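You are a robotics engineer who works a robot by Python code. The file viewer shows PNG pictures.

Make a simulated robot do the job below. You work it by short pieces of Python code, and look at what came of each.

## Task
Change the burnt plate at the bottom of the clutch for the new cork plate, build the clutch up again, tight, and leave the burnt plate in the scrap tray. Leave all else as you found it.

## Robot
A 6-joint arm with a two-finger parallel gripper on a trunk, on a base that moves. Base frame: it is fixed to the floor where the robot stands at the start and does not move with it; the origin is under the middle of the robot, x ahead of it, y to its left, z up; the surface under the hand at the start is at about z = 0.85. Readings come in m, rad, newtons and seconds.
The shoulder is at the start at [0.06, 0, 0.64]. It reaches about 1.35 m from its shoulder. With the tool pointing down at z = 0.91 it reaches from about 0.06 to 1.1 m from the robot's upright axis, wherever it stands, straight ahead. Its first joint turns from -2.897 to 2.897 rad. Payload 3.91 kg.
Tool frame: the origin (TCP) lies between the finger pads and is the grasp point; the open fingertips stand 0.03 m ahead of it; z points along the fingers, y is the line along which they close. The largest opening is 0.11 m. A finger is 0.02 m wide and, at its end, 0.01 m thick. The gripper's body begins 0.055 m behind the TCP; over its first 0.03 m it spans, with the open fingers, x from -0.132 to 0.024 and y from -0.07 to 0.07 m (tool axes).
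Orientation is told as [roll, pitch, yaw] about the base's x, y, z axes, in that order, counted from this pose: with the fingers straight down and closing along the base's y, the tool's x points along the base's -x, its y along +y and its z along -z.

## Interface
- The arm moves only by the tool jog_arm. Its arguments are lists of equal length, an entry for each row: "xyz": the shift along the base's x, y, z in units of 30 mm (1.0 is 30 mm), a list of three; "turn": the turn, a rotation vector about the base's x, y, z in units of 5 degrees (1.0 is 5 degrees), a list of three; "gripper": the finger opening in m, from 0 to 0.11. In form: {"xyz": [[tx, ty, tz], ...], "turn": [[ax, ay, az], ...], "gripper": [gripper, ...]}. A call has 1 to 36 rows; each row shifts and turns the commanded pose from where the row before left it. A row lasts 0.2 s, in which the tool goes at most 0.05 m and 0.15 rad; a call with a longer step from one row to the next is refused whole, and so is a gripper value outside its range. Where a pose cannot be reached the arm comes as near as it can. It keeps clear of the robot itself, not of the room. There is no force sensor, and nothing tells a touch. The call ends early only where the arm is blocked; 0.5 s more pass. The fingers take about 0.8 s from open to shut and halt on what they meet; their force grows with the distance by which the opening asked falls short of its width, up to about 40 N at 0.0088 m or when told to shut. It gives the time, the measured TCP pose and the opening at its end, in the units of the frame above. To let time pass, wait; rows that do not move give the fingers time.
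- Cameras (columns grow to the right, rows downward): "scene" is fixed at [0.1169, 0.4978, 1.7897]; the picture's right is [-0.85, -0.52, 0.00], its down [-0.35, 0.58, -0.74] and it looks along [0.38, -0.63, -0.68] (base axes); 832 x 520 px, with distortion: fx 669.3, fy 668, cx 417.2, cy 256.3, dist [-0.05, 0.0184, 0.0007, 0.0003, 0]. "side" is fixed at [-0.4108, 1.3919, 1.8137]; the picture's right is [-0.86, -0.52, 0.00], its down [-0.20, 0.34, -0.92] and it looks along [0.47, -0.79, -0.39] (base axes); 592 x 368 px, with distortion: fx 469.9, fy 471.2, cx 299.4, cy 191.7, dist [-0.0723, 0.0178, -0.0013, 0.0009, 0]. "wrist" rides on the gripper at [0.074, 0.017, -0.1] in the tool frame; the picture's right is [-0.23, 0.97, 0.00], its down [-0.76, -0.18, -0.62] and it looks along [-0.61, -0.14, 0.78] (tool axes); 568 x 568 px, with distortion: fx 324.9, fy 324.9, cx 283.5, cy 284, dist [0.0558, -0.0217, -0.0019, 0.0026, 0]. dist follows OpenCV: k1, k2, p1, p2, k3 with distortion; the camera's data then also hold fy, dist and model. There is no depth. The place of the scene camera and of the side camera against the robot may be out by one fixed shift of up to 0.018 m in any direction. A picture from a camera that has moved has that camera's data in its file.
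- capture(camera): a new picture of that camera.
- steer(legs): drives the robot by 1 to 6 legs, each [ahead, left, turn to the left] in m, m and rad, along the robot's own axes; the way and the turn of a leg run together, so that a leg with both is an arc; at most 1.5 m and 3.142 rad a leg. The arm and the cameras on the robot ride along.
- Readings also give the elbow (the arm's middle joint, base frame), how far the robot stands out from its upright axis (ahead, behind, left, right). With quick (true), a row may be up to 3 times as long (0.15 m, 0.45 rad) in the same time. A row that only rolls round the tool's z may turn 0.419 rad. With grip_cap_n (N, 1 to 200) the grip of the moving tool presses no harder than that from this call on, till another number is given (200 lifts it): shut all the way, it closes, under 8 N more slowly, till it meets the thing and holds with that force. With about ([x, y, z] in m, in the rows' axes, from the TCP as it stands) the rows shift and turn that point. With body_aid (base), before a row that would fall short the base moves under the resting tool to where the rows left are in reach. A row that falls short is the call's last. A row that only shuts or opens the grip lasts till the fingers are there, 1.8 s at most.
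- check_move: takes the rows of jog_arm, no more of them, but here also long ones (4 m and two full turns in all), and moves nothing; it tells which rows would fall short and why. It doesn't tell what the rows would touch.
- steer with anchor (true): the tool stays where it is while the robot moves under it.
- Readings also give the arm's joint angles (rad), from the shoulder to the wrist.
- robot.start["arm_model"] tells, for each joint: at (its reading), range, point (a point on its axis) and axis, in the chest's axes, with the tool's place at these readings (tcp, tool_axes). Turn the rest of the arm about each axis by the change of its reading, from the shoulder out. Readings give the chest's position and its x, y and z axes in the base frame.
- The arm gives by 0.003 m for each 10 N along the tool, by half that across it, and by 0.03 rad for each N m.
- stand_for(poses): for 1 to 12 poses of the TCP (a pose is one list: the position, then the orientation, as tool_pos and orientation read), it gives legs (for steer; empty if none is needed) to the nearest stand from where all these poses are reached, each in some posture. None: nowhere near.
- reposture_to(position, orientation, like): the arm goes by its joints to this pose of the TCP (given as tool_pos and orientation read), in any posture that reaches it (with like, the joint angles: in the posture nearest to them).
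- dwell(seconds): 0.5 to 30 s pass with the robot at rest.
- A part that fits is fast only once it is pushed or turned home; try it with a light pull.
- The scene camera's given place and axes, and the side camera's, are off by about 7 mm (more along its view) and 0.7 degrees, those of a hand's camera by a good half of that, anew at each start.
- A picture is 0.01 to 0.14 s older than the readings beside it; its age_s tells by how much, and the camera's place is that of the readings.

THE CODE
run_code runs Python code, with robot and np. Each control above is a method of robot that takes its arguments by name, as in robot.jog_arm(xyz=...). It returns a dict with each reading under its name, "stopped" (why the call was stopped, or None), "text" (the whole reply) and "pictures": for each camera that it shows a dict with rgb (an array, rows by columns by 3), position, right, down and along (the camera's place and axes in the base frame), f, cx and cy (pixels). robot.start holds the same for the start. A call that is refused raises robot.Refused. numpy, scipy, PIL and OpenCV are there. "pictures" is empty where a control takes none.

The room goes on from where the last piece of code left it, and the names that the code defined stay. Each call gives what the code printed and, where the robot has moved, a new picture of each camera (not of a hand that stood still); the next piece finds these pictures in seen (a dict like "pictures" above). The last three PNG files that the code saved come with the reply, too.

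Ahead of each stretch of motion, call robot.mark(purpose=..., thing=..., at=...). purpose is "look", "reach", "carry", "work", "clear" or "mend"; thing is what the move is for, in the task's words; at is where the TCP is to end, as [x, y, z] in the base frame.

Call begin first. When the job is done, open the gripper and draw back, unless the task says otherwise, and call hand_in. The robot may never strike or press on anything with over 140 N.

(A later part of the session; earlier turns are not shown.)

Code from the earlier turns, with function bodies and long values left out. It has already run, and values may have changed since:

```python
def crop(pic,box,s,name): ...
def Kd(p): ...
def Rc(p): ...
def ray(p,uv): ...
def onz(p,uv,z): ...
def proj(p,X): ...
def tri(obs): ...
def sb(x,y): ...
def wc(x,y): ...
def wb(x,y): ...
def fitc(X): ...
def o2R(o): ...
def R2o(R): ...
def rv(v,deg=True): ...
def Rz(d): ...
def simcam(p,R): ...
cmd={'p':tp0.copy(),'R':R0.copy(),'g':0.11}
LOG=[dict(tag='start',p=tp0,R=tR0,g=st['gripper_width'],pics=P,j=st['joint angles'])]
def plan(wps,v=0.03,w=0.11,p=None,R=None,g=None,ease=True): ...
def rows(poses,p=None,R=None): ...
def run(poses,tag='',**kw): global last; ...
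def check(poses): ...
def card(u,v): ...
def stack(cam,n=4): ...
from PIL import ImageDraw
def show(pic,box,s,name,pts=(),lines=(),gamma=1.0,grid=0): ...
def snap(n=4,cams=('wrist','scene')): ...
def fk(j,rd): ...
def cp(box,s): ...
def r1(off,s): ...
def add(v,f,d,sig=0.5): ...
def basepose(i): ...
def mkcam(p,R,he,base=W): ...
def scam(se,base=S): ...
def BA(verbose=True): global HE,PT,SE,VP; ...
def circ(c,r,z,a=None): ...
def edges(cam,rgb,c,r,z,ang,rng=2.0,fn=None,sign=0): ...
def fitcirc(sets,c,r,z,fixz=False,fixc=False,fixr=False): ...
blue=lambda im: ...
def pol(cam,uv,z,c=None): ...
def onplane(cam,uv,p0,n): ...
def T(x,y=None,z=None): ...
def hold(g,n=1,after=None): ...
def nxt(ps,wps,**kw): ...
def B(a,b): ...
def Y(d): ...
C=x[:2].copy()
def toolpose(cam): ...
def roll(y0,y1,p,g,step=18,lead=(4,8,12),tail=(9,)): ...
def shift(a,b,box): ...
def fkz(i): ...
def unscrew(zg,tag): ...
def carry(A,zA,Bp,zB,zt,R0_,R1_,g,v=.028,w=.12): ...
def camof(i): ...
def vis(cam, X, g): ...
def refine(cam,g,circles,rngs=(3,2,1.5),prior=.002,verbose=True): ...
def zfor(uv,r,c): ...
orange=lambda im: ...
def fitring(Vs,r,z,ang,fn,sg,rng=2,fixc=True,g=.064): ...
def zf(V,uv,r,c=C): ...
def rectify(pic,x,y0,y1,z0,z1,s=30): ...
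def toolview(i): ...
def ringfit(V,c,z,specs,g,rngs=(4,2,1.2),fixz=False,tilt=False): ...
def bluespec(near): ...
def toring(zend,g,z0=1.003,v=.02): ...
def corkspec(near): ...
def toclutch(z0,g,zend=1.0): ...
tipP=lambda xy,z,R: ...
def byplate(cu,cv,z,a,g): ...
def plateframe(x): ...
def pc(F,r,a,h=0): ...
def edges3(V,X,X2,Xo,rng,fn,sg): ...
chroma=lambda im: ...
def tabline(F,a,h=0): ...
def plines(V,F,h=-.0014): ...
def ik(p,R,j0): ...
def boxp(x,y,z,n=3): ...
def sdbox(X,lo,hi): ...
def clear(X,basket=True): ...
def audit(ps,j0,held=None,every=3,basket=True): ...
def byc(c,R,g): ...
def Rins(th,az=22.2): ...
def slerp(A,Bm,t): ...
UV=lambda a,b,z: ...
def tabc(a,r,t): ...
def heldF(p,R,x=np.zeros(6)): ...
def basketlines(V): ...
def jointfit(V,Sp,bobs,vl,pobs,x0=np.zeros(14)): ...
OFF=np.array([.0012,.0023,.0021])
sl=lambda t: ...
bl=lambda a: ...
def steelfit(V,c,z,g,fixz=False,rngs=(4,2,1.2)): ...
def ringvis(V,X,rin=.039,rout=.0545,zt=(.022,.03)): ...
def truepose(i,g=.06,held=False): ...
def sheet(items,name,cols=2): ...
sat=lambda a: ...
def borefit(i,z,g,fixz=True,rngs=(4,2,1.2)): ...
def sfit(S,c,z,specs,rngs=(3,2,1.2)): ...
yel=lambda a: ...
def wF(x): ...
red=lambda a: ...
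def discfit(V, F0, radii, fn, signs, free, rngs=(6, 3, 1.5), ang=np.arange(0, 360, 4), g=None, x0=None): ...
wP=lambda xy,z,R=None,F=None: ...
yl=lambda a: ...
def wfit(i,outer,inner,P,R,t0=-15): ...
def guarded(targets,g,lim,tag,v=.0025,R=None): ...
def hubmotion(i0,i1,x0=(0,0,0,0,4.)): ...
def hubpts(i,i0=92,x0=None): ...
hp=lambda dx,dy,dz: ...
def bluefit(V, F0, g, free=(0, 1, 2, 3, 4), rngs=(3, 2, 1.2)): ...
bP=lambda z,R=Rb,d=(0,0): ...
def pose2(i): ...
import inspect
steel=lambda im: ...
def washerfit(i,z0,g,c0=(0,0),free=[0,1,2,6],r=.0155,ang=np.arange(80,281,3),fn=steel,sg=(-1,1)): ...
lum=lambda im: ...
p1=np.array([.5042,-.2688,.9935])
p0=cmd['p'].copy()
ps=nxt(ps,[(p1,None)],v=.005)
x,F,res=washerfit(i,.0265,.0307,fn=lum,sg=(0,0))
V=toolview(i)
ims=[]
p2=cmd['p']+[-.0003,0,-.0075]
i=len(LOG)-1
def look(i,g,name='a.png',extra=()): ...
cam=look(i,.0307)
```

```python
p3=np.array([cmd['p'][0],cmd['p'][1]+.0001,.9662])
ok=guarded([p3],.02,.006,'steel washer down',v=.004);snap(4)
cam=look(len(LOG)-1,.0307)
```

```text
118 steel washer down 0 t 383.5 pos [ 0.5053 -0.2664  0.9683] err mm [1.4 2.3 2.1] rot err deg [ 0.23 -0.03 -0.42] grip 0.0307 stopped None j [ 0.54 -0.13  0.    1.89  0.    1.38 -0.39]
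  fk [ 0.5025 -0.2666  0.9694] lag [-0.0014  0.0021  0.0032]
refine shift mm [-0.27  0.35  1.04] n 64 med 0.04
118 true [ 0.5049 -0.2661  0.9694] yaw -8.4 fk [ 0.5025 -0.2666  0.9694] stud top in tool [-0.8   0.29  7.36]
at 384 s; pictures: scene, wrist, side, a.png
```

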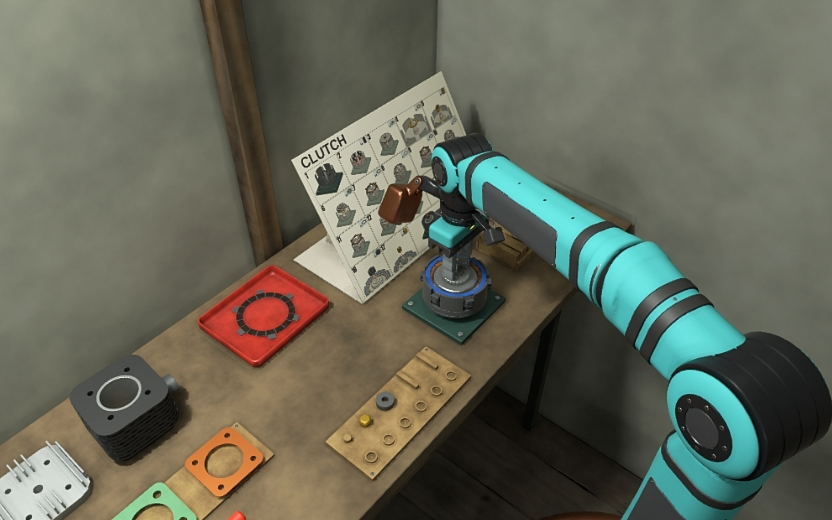

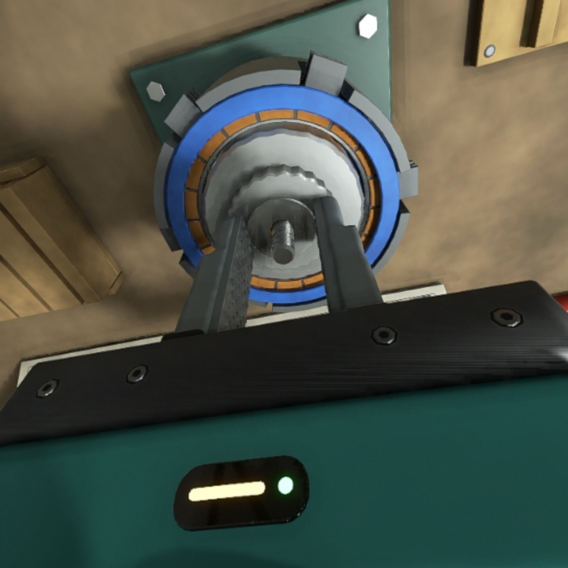

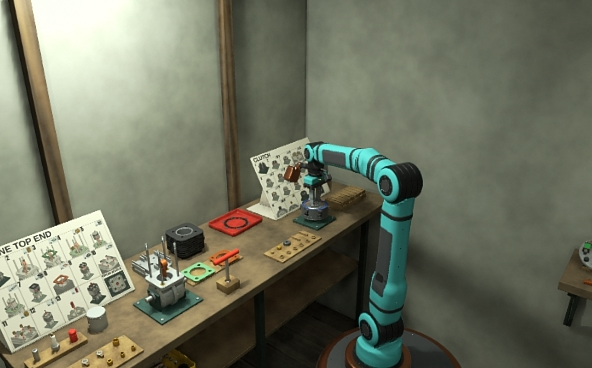

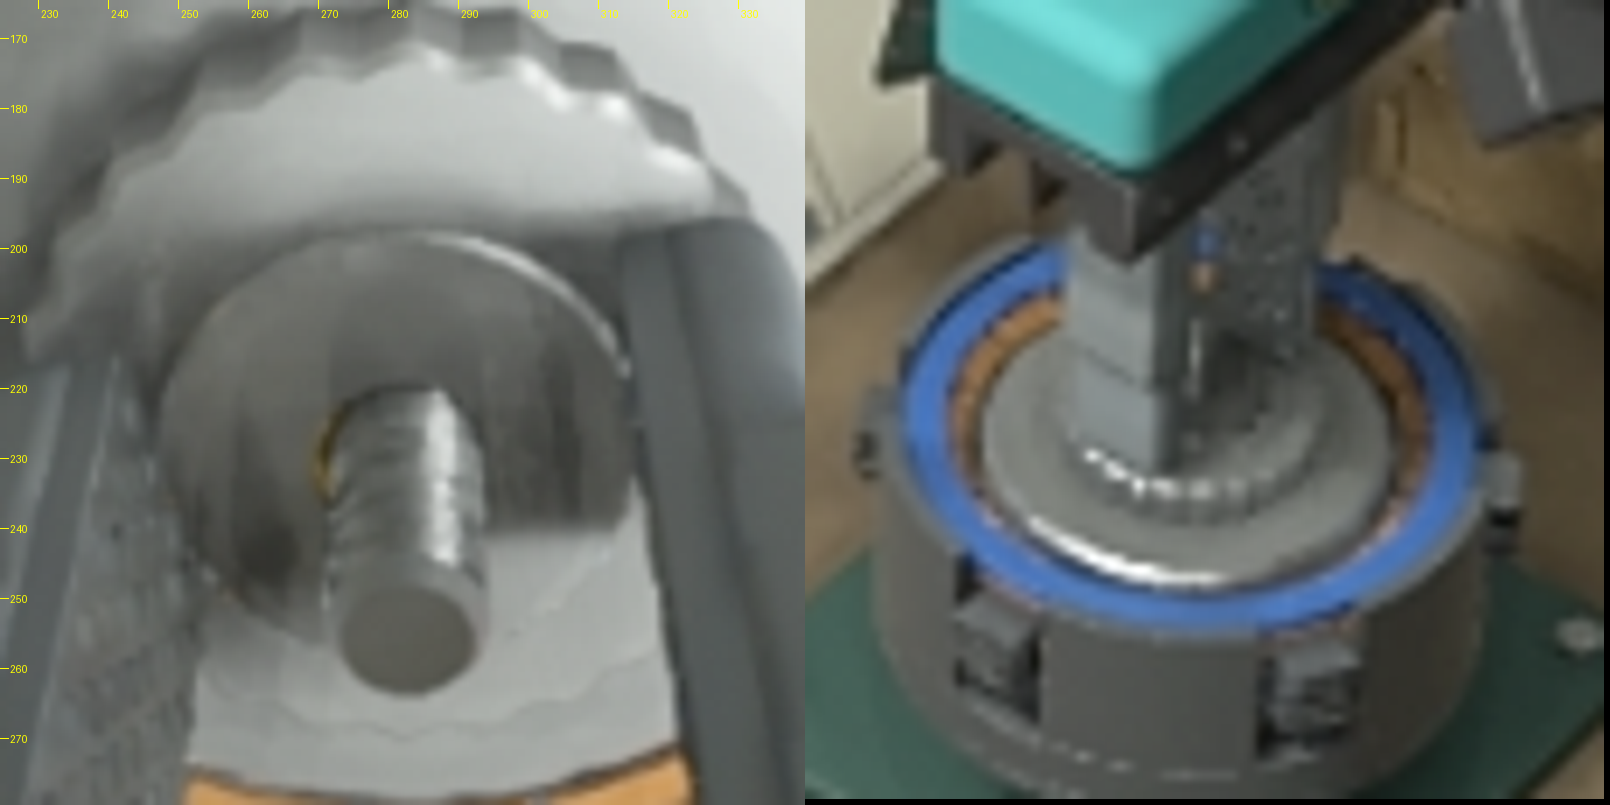

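```python
ims=[]
for i in (7,8,9,14,16,18,19):
    V=toolview(i);im=show(V,(220,160,350,290),4.5,None,gamma=.75,grid=10);ImageDraw.Draw(im).text((30,30),str(i)+' yaw %.0f'%np.degrees(np.arctan2(-LOG[i]['cR'][1,0],-LOG[i]['cR'][0,0])),fill=(255,0,0));ims.append(im)
sheet(ims,'a.png',3)
for i in (8,9,11,12,13,14,15,16,17,18,19): print(i,LOG[i]['tag'],np.round(LOG[i]['j'],2),np.degrees(np.arctan2(-LOG[i]['cR'][1,0],-LOG[i]['cR'][0,0])).round(1))
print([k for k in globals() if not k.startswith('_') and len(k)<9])
```

```text
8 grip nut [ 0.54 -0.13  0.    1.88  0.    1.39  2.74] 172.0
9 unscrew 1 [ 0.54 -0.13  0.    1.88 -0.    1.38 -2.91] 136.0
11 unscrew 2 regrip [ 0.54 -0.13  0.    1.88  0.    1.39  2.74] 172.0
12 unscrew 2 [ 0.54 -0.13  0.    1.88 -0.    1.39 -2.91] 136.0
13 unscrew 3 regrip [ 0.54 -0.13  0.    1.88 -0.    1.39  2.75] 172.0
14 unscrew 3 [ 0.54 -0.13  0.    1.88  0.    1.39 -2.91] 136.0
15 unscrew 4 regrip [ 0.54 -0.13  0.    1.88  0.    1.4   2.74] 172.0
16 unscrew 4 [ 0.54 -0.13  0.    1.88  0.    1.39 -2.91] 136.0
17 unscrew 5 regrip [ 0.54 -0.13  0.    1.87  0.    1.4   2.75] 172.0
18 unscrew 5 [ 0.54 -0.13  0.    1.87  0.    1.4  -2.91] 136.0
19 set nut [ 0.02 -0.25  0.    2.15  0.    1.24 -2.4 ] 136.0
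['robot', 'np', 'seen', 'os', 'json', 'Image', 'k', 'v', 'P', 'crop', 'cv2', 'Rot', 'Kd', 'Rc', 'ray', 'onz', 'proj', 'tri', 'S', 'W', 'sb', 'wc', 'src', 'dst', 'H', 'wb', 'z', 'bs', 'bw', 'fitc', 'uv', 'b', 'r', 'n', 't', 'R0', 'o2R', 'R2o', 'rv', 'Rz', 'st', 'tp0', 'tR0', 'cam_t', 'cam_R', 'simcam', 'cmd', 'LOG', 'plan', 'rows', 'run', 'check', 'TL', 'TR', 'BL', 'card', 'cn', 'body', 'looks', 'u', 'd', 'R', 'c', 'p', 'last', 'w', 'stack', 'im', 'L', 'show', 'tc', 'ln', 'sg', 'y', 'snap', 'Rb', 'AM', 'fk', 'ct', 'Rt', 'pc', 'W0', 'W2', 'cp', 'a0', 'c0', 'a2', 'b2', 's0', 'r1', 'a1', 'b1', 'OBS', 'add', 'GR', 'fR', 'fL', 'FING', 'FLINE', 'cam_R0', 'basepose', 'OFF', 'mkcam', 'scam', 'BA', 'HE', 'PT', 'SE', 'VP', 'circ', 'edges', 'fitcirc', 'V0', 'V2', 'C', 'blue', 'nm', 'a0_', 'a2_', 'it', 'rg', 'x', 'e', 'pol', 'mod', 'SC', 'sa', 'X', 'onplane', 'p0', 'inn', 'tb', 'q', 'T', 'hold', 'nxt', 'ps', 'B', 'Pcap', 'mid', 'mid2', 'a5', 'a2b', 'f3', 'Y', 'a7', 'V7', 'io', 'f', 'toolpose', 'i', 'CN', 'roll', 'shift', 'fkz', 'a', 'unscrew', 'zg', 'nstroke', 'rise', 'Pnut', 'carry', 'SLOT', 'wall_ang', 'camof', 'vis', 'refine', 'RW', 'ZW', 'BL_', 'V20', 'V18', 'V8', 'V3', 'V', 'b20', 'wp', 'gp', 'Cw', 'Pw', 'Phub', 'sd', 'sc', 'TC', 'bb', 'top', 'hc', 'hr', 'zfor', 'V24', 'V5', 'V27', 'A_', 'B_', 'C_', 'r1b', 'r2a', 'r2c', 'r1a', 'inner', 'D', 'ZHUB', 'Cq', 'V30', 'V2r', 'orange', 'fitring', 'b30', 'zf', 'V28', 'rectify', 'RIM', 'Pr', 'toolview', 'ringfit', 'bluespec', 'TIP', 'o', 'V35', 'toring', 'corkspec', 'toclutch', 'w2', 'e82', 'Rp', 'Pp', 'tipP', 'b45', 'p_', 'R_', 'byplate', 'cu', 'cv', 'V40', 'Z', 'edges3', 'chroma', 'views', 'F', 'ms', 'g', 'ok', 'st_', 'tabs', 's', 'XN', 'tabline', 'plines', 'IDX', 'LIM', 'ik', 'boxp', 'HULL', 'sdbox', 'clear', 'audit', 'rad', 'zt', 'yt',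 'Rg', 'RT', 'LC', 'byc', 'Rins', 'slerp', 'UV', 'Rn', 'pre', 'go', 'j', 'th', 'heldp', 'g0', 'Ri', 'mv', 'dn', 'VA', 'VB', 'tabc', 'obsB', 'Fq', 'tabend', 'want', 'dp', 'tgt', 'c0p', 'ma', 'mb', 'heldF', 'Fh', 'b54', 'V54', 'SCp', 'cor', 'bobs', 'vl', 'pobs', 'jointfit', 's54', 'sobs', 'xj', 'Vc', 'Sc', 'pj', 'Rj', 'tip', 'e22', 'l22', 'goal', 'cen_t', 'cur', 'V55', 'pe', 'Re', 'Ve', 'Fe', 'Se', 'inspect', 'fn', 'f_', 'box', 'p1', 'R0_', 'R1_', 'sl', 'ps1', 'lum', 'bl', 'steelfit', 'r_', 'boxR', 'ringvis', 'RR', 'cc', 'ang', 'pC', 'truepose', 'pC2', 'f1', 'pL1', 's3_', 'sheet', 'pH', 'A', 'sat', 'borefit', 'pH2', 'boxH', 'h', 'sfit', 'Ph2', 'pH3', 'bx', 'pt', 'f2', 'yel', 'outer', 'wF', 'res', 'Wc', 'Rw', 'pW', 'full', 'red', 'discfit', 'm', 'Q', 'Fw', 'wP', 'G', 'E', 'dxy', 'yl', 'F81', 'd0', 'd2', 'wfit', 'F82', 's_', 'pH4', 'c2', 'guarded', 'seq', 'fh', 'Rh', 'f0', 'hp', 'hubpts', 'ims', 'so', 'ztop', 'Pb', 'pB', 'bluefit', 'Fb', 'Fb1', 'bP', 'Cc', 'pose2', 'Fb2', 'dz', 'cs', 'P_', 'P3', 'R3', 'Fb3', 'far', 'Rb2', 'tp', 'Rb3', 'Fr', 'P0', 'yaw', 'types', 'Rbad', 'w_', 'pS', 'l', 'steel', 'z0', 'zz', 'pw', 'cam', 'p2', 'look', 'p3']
at 384 s; pictures: a.png
```

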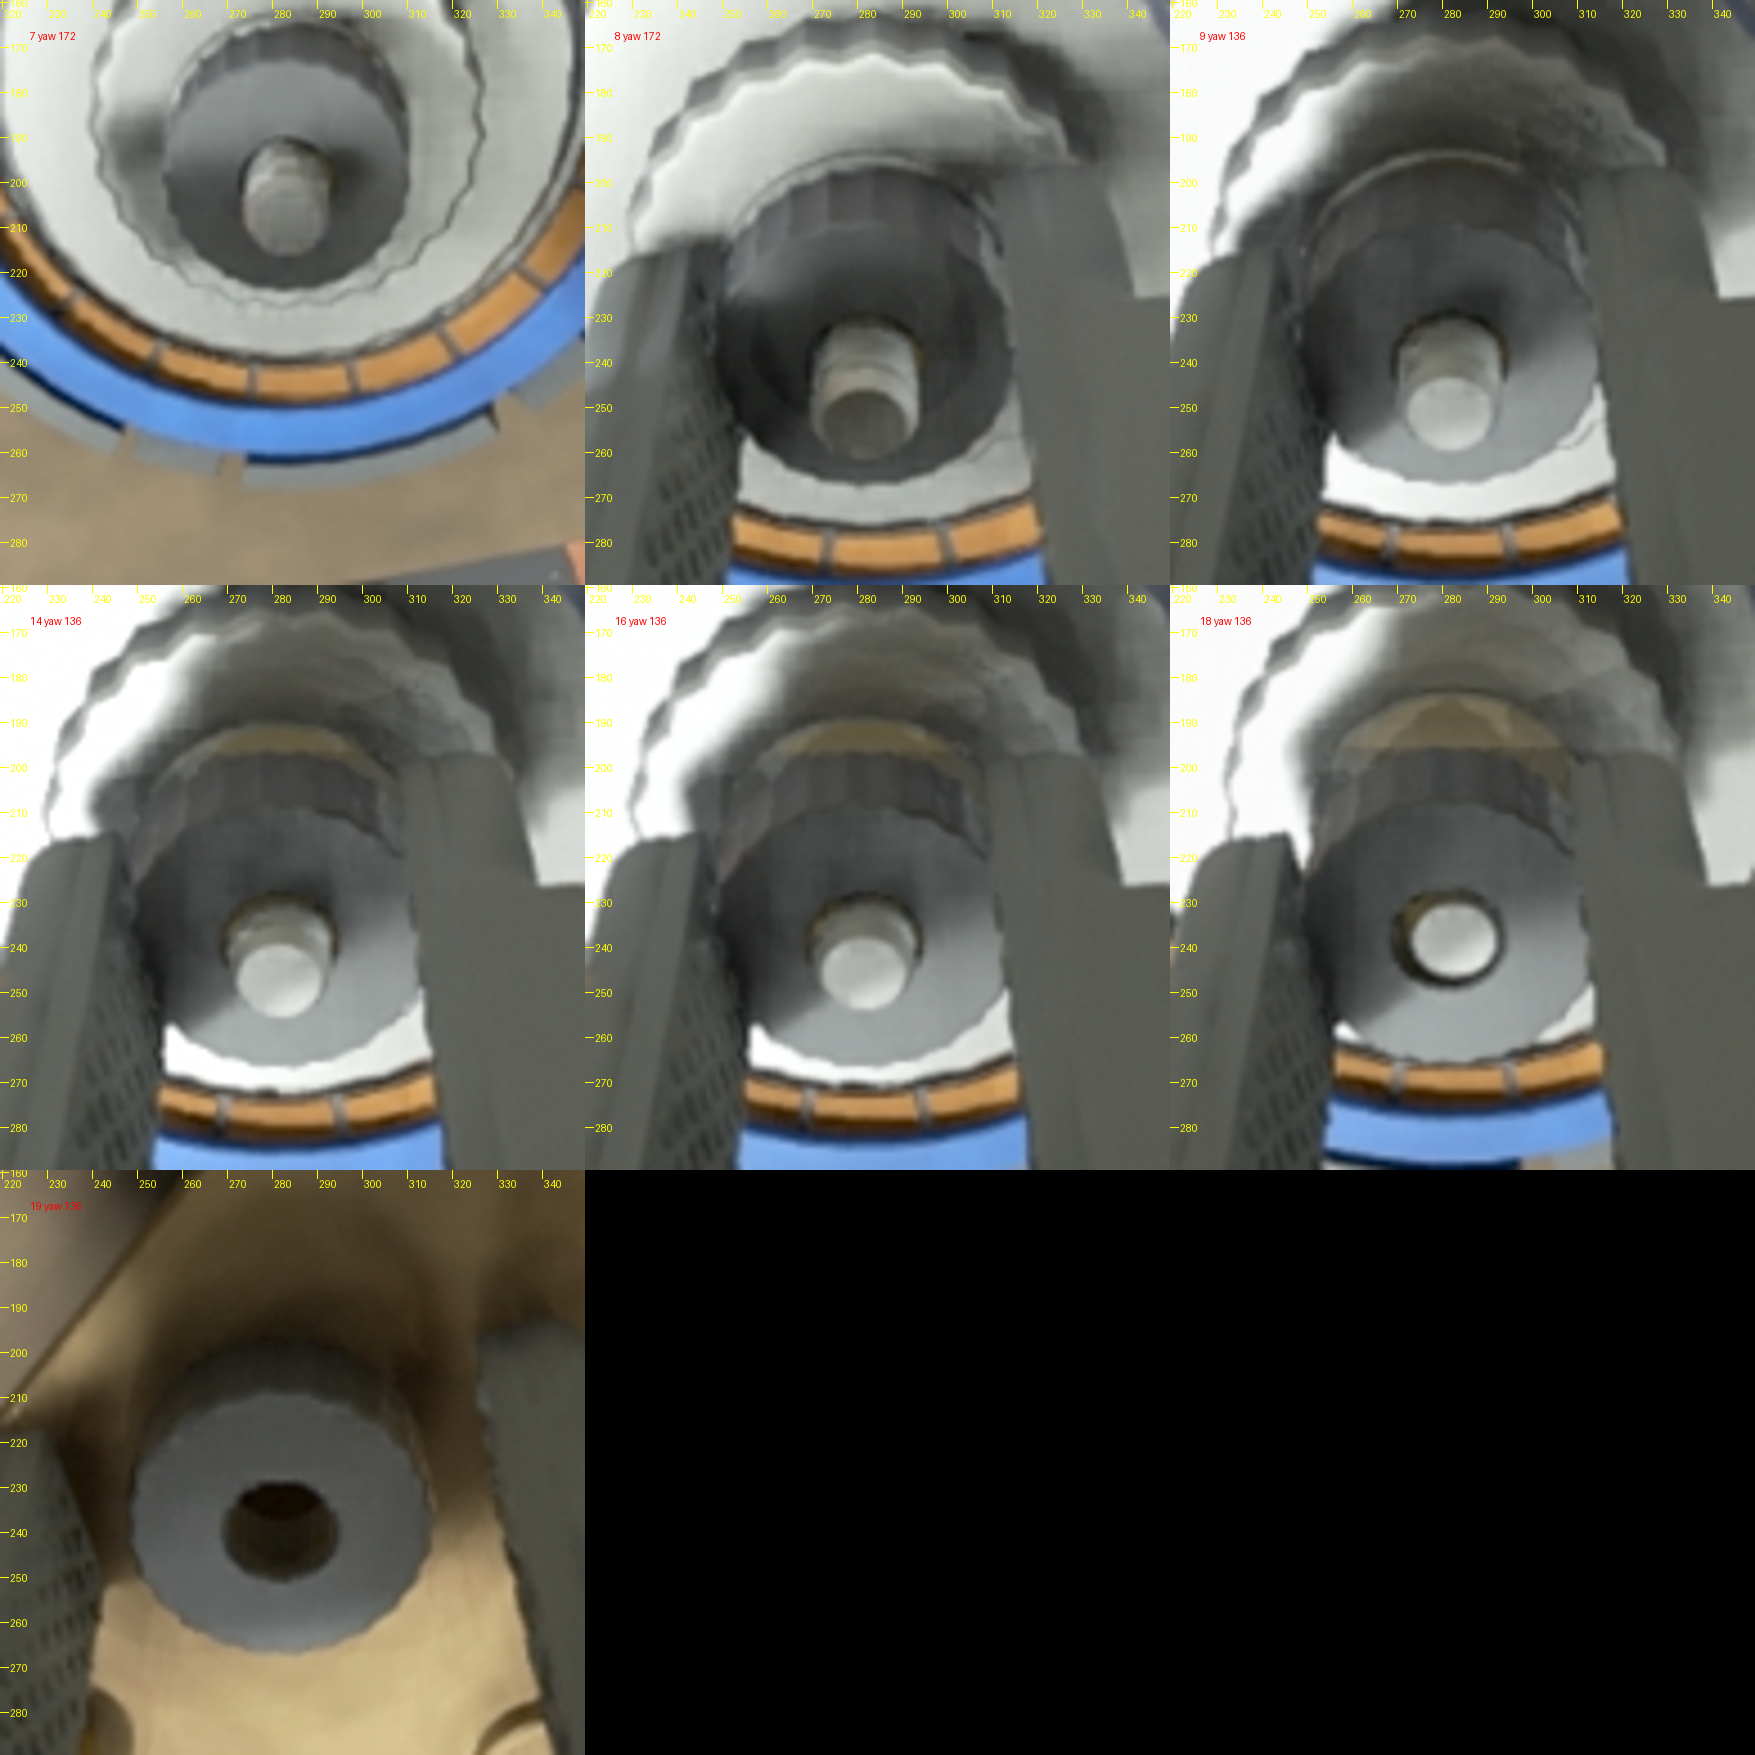

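```python
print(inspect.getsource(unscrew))
pn=np.array([.4907,-.0137,.886])
p0=cmd['p'].copy()
rel=hold(.042,1)
up=plan([(p0+[0,0,.034],None,.042)],v=.015,p=p0,R=cmd['R'],g=.042)
def curve(P,yaws,n,g,ease=True):
    from scipy.interpolate import PchipInterpolator as PC
    P=np.array(P,float);s=np.r_[0,np.cumsum(np.linalg.norm(np.diff(P,axis=0),axis=1))];s/=s[-1]
    w=np.ones(n)
    if ease: w[0]=w[-1]=.5
    t=np.cumsum(w)/w.sum();f=PC(s,P)
    gs=g if np.iterable(g) else (g,g)
    return [(f(a),Y(yaws[0]+a*(yaws[1]-yaws[0])),gs[0]+a*(gs[1]-gs[0])) for a in t]
mvn=curve([up[-1][0],[.502,-.24,1.012],[.497,-.15,.995],[.492,-.05,.945],pn+[0,0,.03]],(-8,136),18,.042)
dn=plan([(pn+[0,0,.008],None,.042)],v=.008,p=mvn[-1][0],R=mvn[-1][1],g=.042)
dn=nxt(dn,[(pn,None,.042)],v=.004)
audit(up+mvn+dn,LOG[-1]['j'],every=4)
check(up+mvn+dn)
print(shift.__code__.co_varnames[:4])
sheet([show(LOG[k]['pics']['scene'],(345,380,415,440),10,None,gamma=.8) for k in (20,118)],'a.png',2)
```

```text
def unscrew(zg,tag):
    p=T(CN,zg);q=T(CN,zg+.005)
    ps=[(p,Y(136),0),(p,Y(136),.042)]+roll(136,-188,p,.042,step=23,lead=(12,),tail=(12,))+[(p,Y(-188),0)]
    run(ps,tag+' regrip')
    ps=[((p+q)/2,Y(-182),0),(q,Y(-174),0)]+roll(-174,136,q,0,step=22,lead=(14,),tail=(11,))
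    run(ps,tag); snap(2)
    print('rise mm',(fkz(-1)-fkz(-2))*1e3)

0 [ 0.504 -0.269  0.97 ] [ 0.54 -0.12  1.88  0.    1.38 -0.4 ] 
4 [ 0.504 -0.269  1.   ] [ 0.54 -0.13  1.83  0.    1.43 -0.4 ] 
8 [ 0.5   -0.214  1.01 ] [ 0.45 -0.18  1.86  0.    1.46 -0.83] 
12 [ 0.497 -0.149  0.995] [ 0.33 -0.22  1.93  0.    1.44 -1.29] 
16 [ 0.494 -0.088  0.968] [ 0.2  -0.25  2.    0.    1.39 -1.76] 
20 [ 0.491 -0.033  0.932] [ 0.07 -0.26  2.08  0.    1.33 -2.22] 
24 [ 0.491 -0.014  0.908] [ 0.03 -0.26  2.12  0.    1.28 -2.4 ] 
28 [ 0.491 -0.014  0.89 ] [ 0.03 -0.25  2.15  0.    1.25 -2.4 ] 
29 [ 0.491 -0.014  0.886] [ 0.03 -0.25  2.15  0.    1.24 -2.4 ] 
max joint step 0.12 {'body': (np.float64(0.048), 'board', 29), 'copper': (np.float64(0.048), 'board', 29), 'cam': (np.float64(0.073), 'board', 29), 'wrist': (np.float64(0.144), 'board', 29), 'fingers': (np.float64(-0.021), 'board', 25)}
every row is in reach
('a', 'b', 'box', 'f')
at 384 s; pictures: scene, wrist, side, a.png
```

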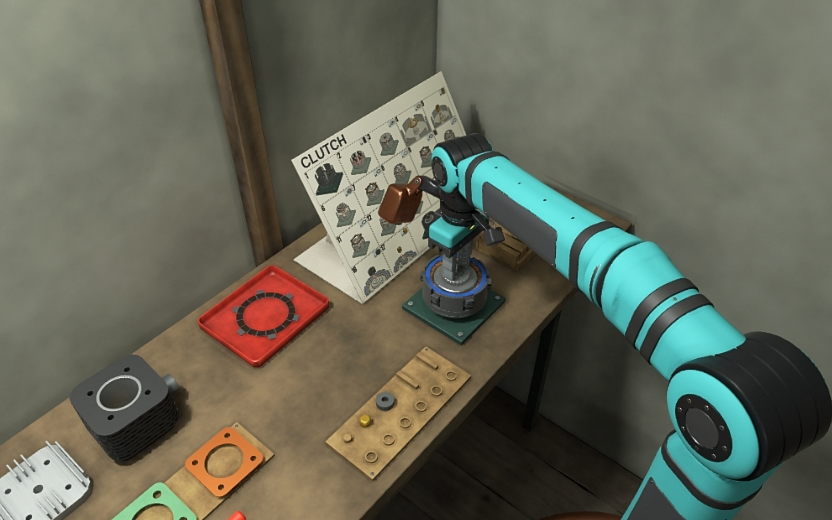

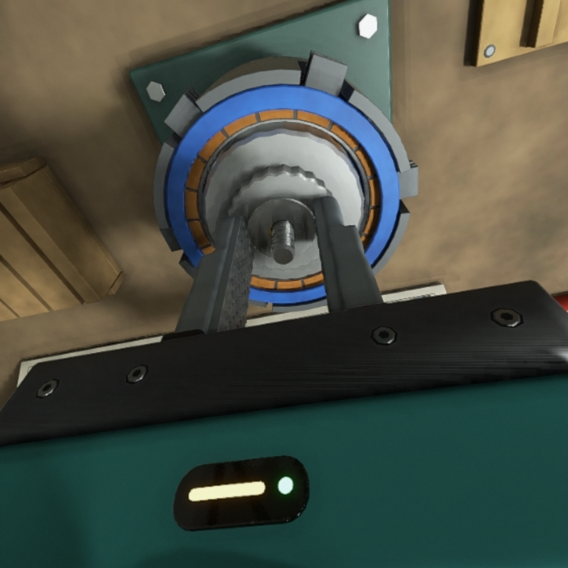

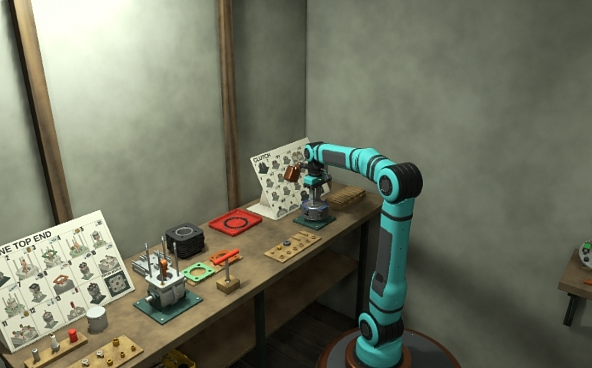

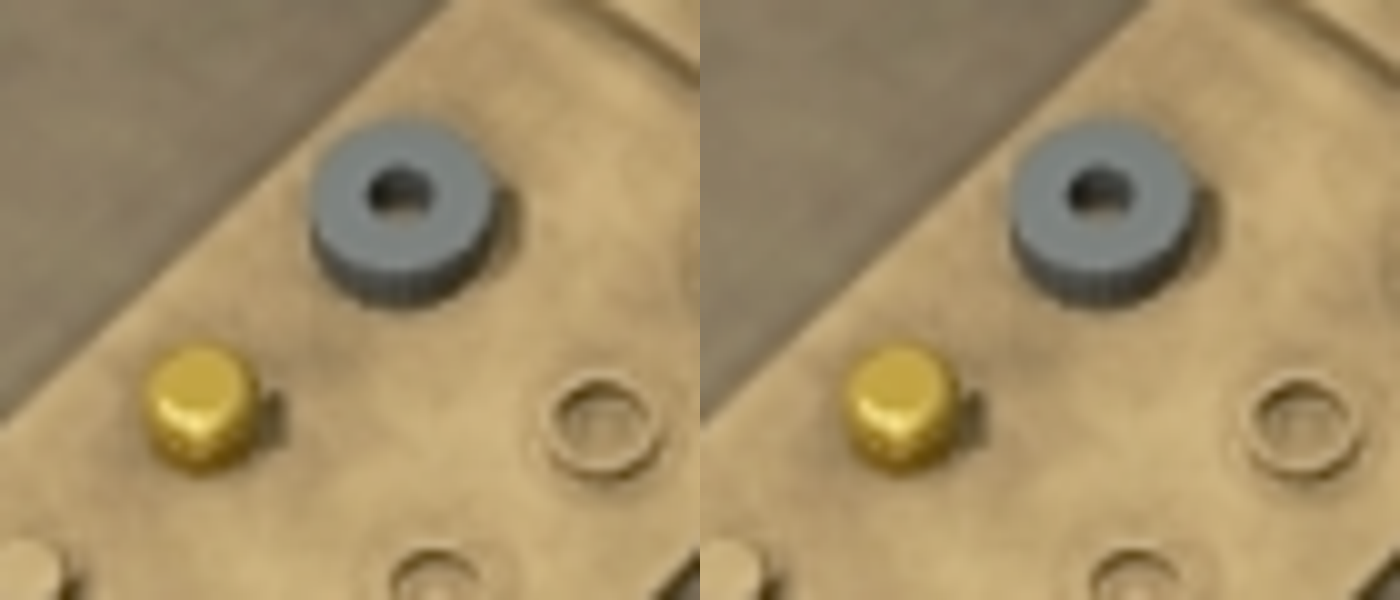

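```python
robot.mark(purpose='clear',thing='steel washer',at=list(map(float,up[-1][0]+OFF)))
run(rel+up[:-1],'release steel washer');snap(3)
robot.mark(purpose='reach',thing='knurled nut',at=list(map(float,pn+OFF)))
run(up[-1:]+mvn+dn,'around nut');snap(4)
i=len(LOG)-1;print(fkz(i),fkz(19))
ims=[show(toolview(k),(220,160,350,290),5,None,gamma=.7,grid=10) for k in (19,i)]
cam=truepose(i-1,.042)
ims.append(show(cam,(220,130,350,260),5,None,gamma=.8,lines=[proj(cam,circ(C,.0155,.941))]))
sheet(ims,'a.png',3)
```

```text
119 release steel washer t 385.2 pos [ 0.5053 -0.2661  0.9988] err mm [1.4 2.6 2.9] rot err deg [ 0.23 -0.03 -0.42] grip 0.0414 stopped None j [ 0.54 -0.13  0.    1.84  0.    1.43 -0.39]
120 around nut t 391.5 pos [ 0.4908 -0.0112  0.8888] err mm [0.1 2.5 2.8] rot err deg [-0.    0.32 -0.5 ] grip 0.0414 stopped None j [ 0.02 -0.25  0.    2.15  0.    1.25 -2.39]
[ 0.4892 -0.011   0.8894] [ 0.4889 -0.0109  0.8886]
refine shift mm [-0.42  0.24 -0.02] n 63 med 0.05
at 391 s; pictures: scene, wrist, side, a.png
```

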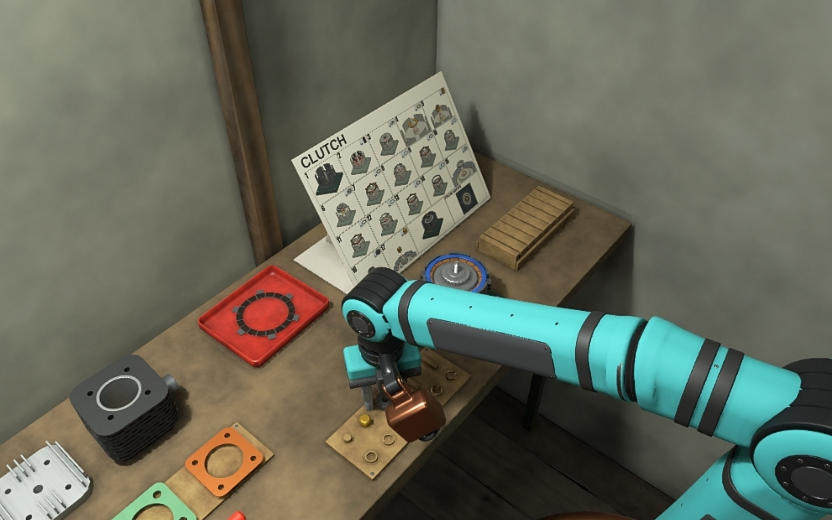

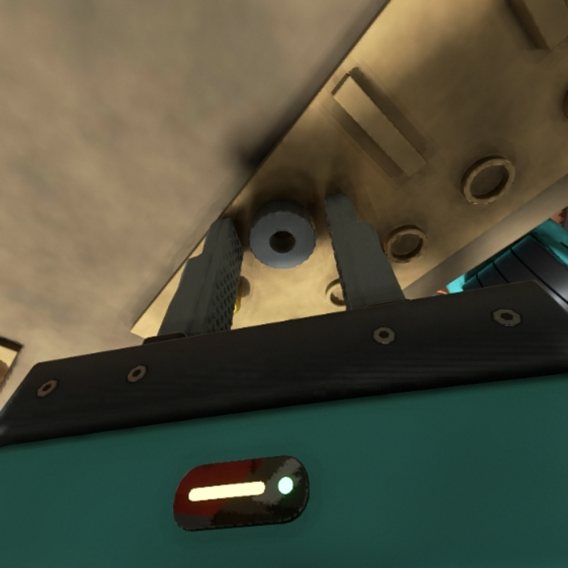

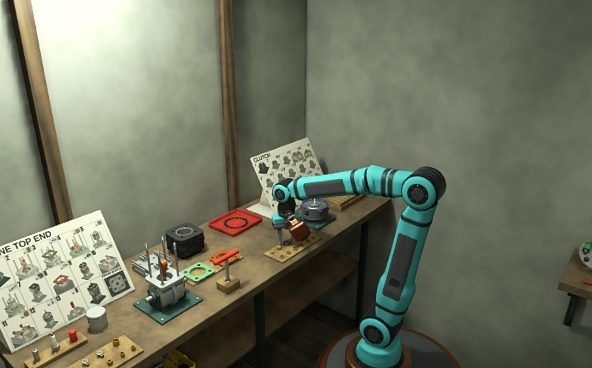

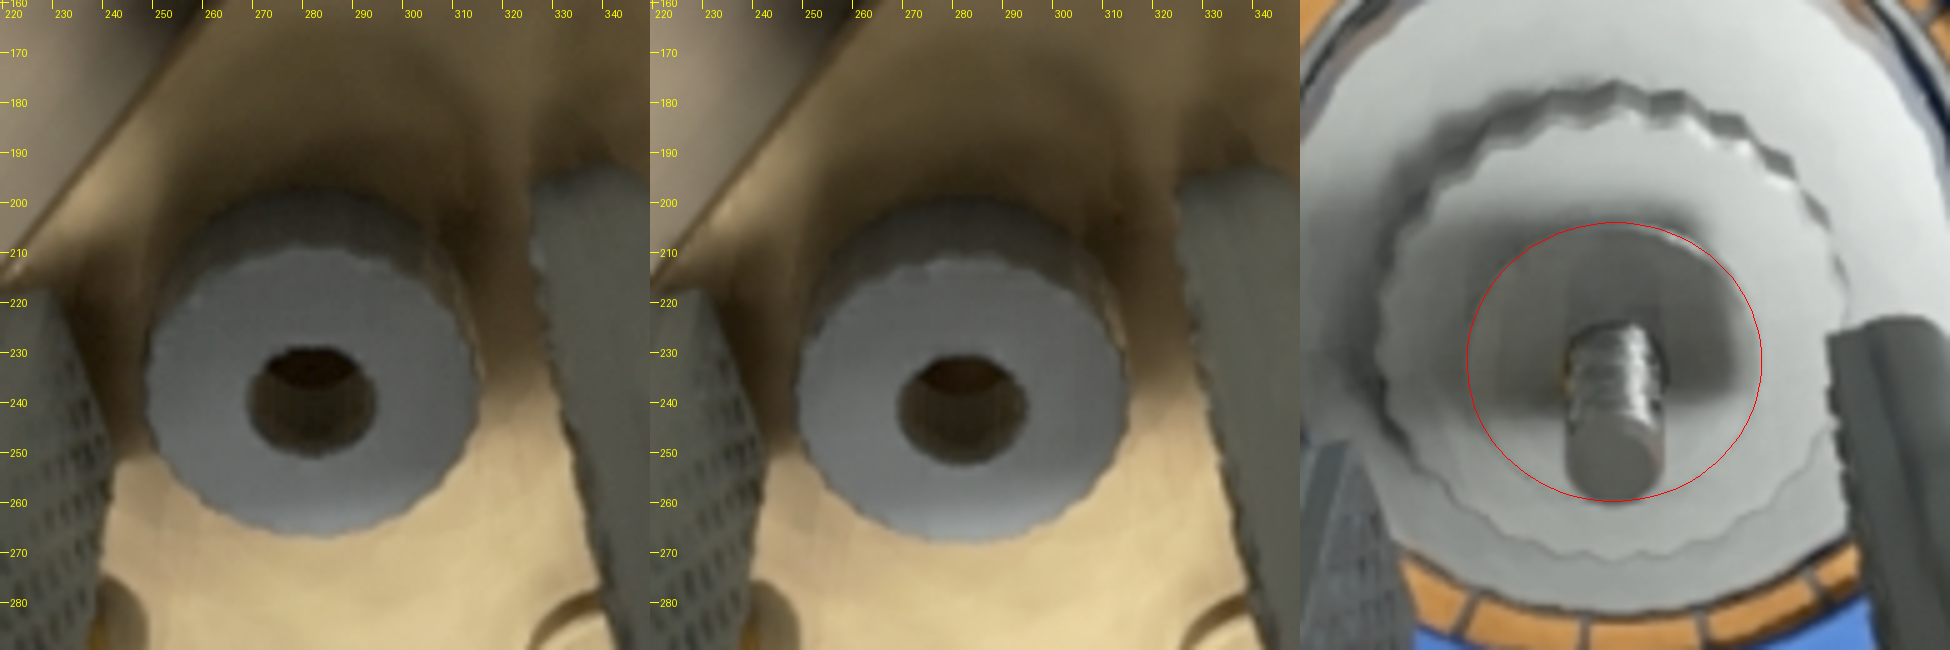

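```python
def nutfit(i,z0,free=[0,1,2,6],rs=(.01435,.0056),g=None,fn=steel,sg=(-1,1),ang=np.arange(0,360,4)):
    V=toolview(i)
    return discfit(V,(np.array([0,0,z0]),np.eye(3)),list(rs),fn,list(sg),free,g=g,rngs=(3,2,1.5),ang=ang)
for i in (19,120):
    x,F,res=nutfit(i,.0215,ang=np.arange(70,291,3));print(i,np.round(x*1e3,2),res)
for i,g in ((8,.0289),(9,.0288),(12,.0283),(14,.027),(16,.027),(18,.0266)):
    cam=truepose(i,g);p,R=toolpose(cam);print(i,'true',p,'cp',LOG[i]['cp'],'fk',fkz(i),'axis in tool',np.round((np.r_[C,.952]-p)@R*1e3,2))
def holefit(i,z,sg=1,fn=lum,ang=np.arange(0,360,5)):
    V=toolview(i);return discfit(V,(np.array([0,0,z]),np.eye(3)),[.0056],fn,[sg],[0,1,5],rngs=(3,2,1.5),ang=ang)
for i in (18,19,120):
    x,F,res=holefit(i,.0215);print(i,np.round(x*1e3,2),res)
```

```text
19 [-1.05 -0.15 19.65  0.    0.   14.35  5.64] 0.08101318678307035
120 [-2.02 -0.34 19.96  0.    0.   14.35  5.66] 0.054062628507412905
refine shift mm [ 0.19 -0.61 -0.25] n 65 med 0.08
8 true [ 0.507  -0.2662  0.9719] cp [ 0.506  -0.2681  0.9705] fk [ 0.5036 -0.2663  0.9727] axis in tool [-1.27 -0.14 19.9 ]
refine shift mm [ 0.05 -0.67  0.54] n 64 med 0.1
9 true [ 0.5065 -0.2668  0.9734] cp [ 0.506  -0.2681  0.9705] fk [ 0.5033 -0.2665  0.9743] axis in tool [-1.3  -0.18 21.4 ]
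refine shift mm [-0.23 -0.55 -1.71] n 62 med 0.1
12 true [ 0.5066 -0.2668  0.9751] cp [ 0.506  -0.2681  0.9768] fk [ 0.5032 -0.2654  0.9759] axis in tool [-1.26 -0.17 23.13]
refine shift mm [-0.11 -1.07 -1.28] n 64 med 0.1
14 true [ 0.5064 -0.2668  0.9765] cp [ 0.506  -0.2681  0.9782] fk [ 0.5036 -0.2661  0.977 ] axis in tool [-1.24 -0.17 24.47]
refine shift mm [-0.12 -0.62 -1.53] n 64 med 0.09
16 true [ 0.5064 -0.2668  0.9777] cp [ 0.506  -0.2681  0.9796] fk [ 0.5025 -0.2656  0.9791] axis in tool [-1.13 -0.2  25.65]
refine shift mm [-0.01 -0.25 -0.06] n 65 med 0.11
18 true [ 0.5067 -0.266   0.9829] cp [ 0.506  -0.2681  0.981 ] fk [ 0.5032 -0.2659  0.9836] axis in tool [-0.69  0.5  30.93]
18 [-1.27 -0.39 21.5   0.    0.    5.81] 0.046440594480627075
19 [-2.24 -0.41 21.5   0.    0.    5.77] 0.050666648434382136
120 [-3.06 -0.55 21.5   0.    0.    5.75] 0.0596995193667539
at 391 s; pictures: none, as the robot has not moved
```

```python
pg=cmd['p']+cmd['R']@np.array([-.0026,-.0003,0])
robot.mark(purpose='reach',thing='knurled nut',at=list(map(float,pg+OFF)))
ps=[(pg,cmd['R'].copy(),.037)];ps+=hold(.037,1,ps);ps+=hold(0,1,ps)
run(ps,'grip nut 2');snap(3)
i=len(LOG)-1
x,F,res=holefit(i,.021);print(i,np.round(x*1e3,2),res,fkz(i))
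show(toolview(i),(220,160,350,290),6,'a.png',gamma=.7,grid=10,lines=[proj(toolview(i),pc(F,x[5],range(0,361,4)))])
```

```text
121 grip nut 2 t 392.3 pos [ 0.4902 -0.0089  0.889 ] err mm [1.2 2.8 3. ] rot err deg [ 0.07  0.57 -0.49] grip 0.0268 stopped None j [ 0.02 -0.25  0.    2.15  0.    1.25 -2.39]
121 [-0.68 -0.35 21.    0.    0.    5.68] 0.046992578392739126 [ 0.4879 -0.0097  0.8892]
at 392 s; pictures: scene, wrist, side, a.png
```

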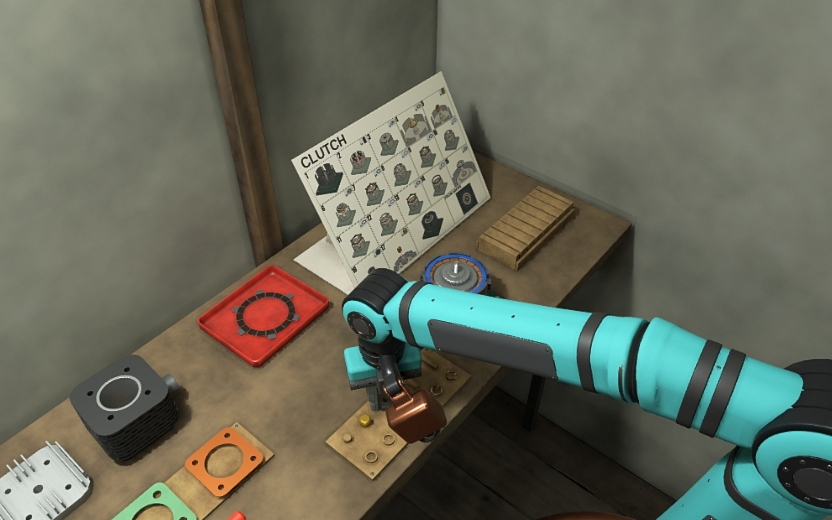

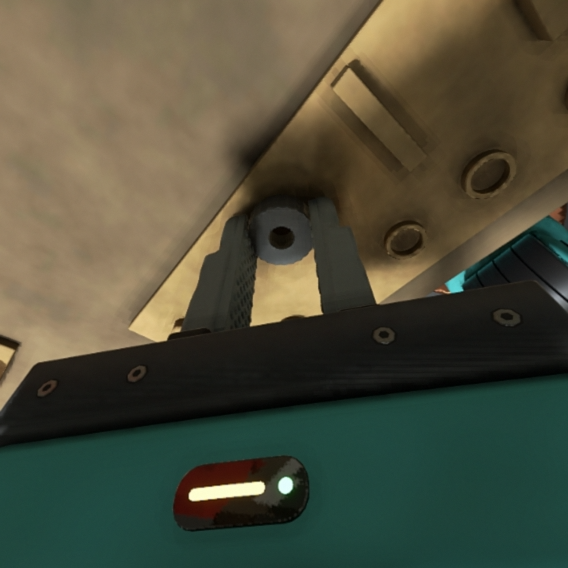

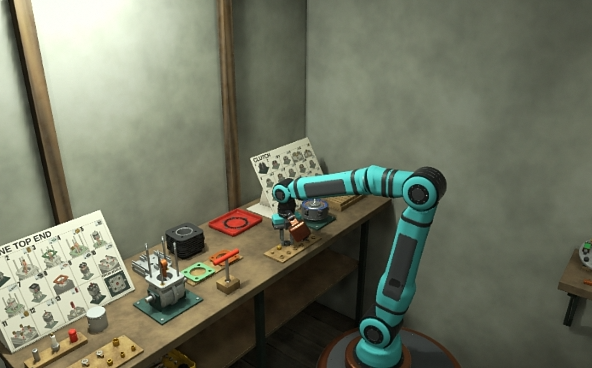

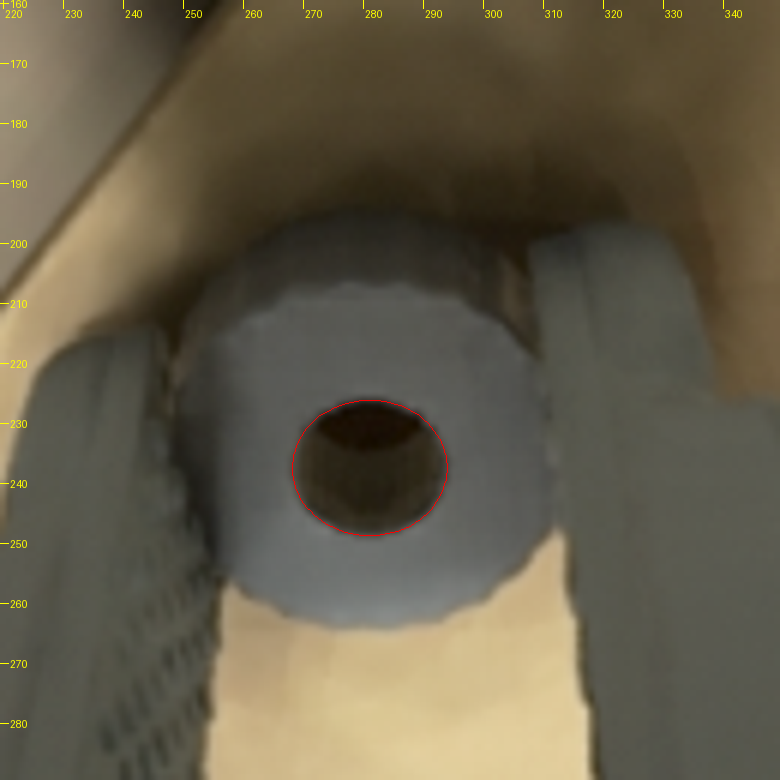

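```python
p1=np.array([.5053,-.2689,.9955]);p0=cmd['p'].copy()
robot.mark(purpose='carry',thing='knurled nut',at=[float(C[0]),float(C[1]),.980])
ps=plan([(p0+[0,0,.02],None),(p0+[.002,-.015,.06],None),(np.array([.496,-.11,.995]),None),(np.array([.504,-.245,1.01]),None),(p1+[0,0,.009],None)],v=.028)
ps=nxt(ps,[(p1,None)],v=.005)
audit(ps,LOG[-1]['j'],every=5)
run(ps,'nut over stud');snap(4)
i=len(LOG)-1
cam=look(i,.0268)
x,F,res=holefit(i,.021,sg=0);print(i,np.round(x*1e3,2),res,fkz(i))
```

```text
0 [ 0.489 -0.012  0.906] [ 0.02 -0.26  2.12  0.    1.28 -2.4 ] 
5 [ 0.495 -0.089  0.983] [ 0.2  -0.25  1.98  0.    1.42 -2.57] 
10 [ 0.502 -0.218  1.007] [ 0.46 -0.17  1.86  0.    1.45 -2.83] 
14 [ 0.505 -0.269  0.996] [ 0.54 -0.12  1.84  0.    1.43 -2.91] 
max joint step 0.06 {'body': (np.float64(0.068), 'board', 0), 'copper': (np.float64(0.068), 'board', 0), 'cam': (np.float64(0.093), 'board', 0), 'wrist': (np.float64(0.164), 'board', 0), 'fingers': (np.float64(-0.017), 'board', 0)}
122 nut over stud t 395.9 pos [ 0.5057 -0.2665  0.9968] err mm [0.4 2.4 1.3] rot err deg [-0.13  0.28 -0.32] grip 0.0268 stopped None j [ 0.54 -0.13  0.    1.84 -0.    1.43 -2.9 ]
refine shift mm [ 0.6  -0.93  0.55] n 65 med 0.07
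122 true [ 0.5068 -0.2676  0.9978] yaw 135.7 fk [ 0.5035 -0.2673  0.9978] stud top in tool [-1.94 -0.66 35.84]
122 [-0.54 -0.46 21.    0.    0.    5.76] 0.0843926085505797 [ 0.5035 -0.2673  0.9978]
at 396 s; pictures: scene, wrist, side, a.png
```

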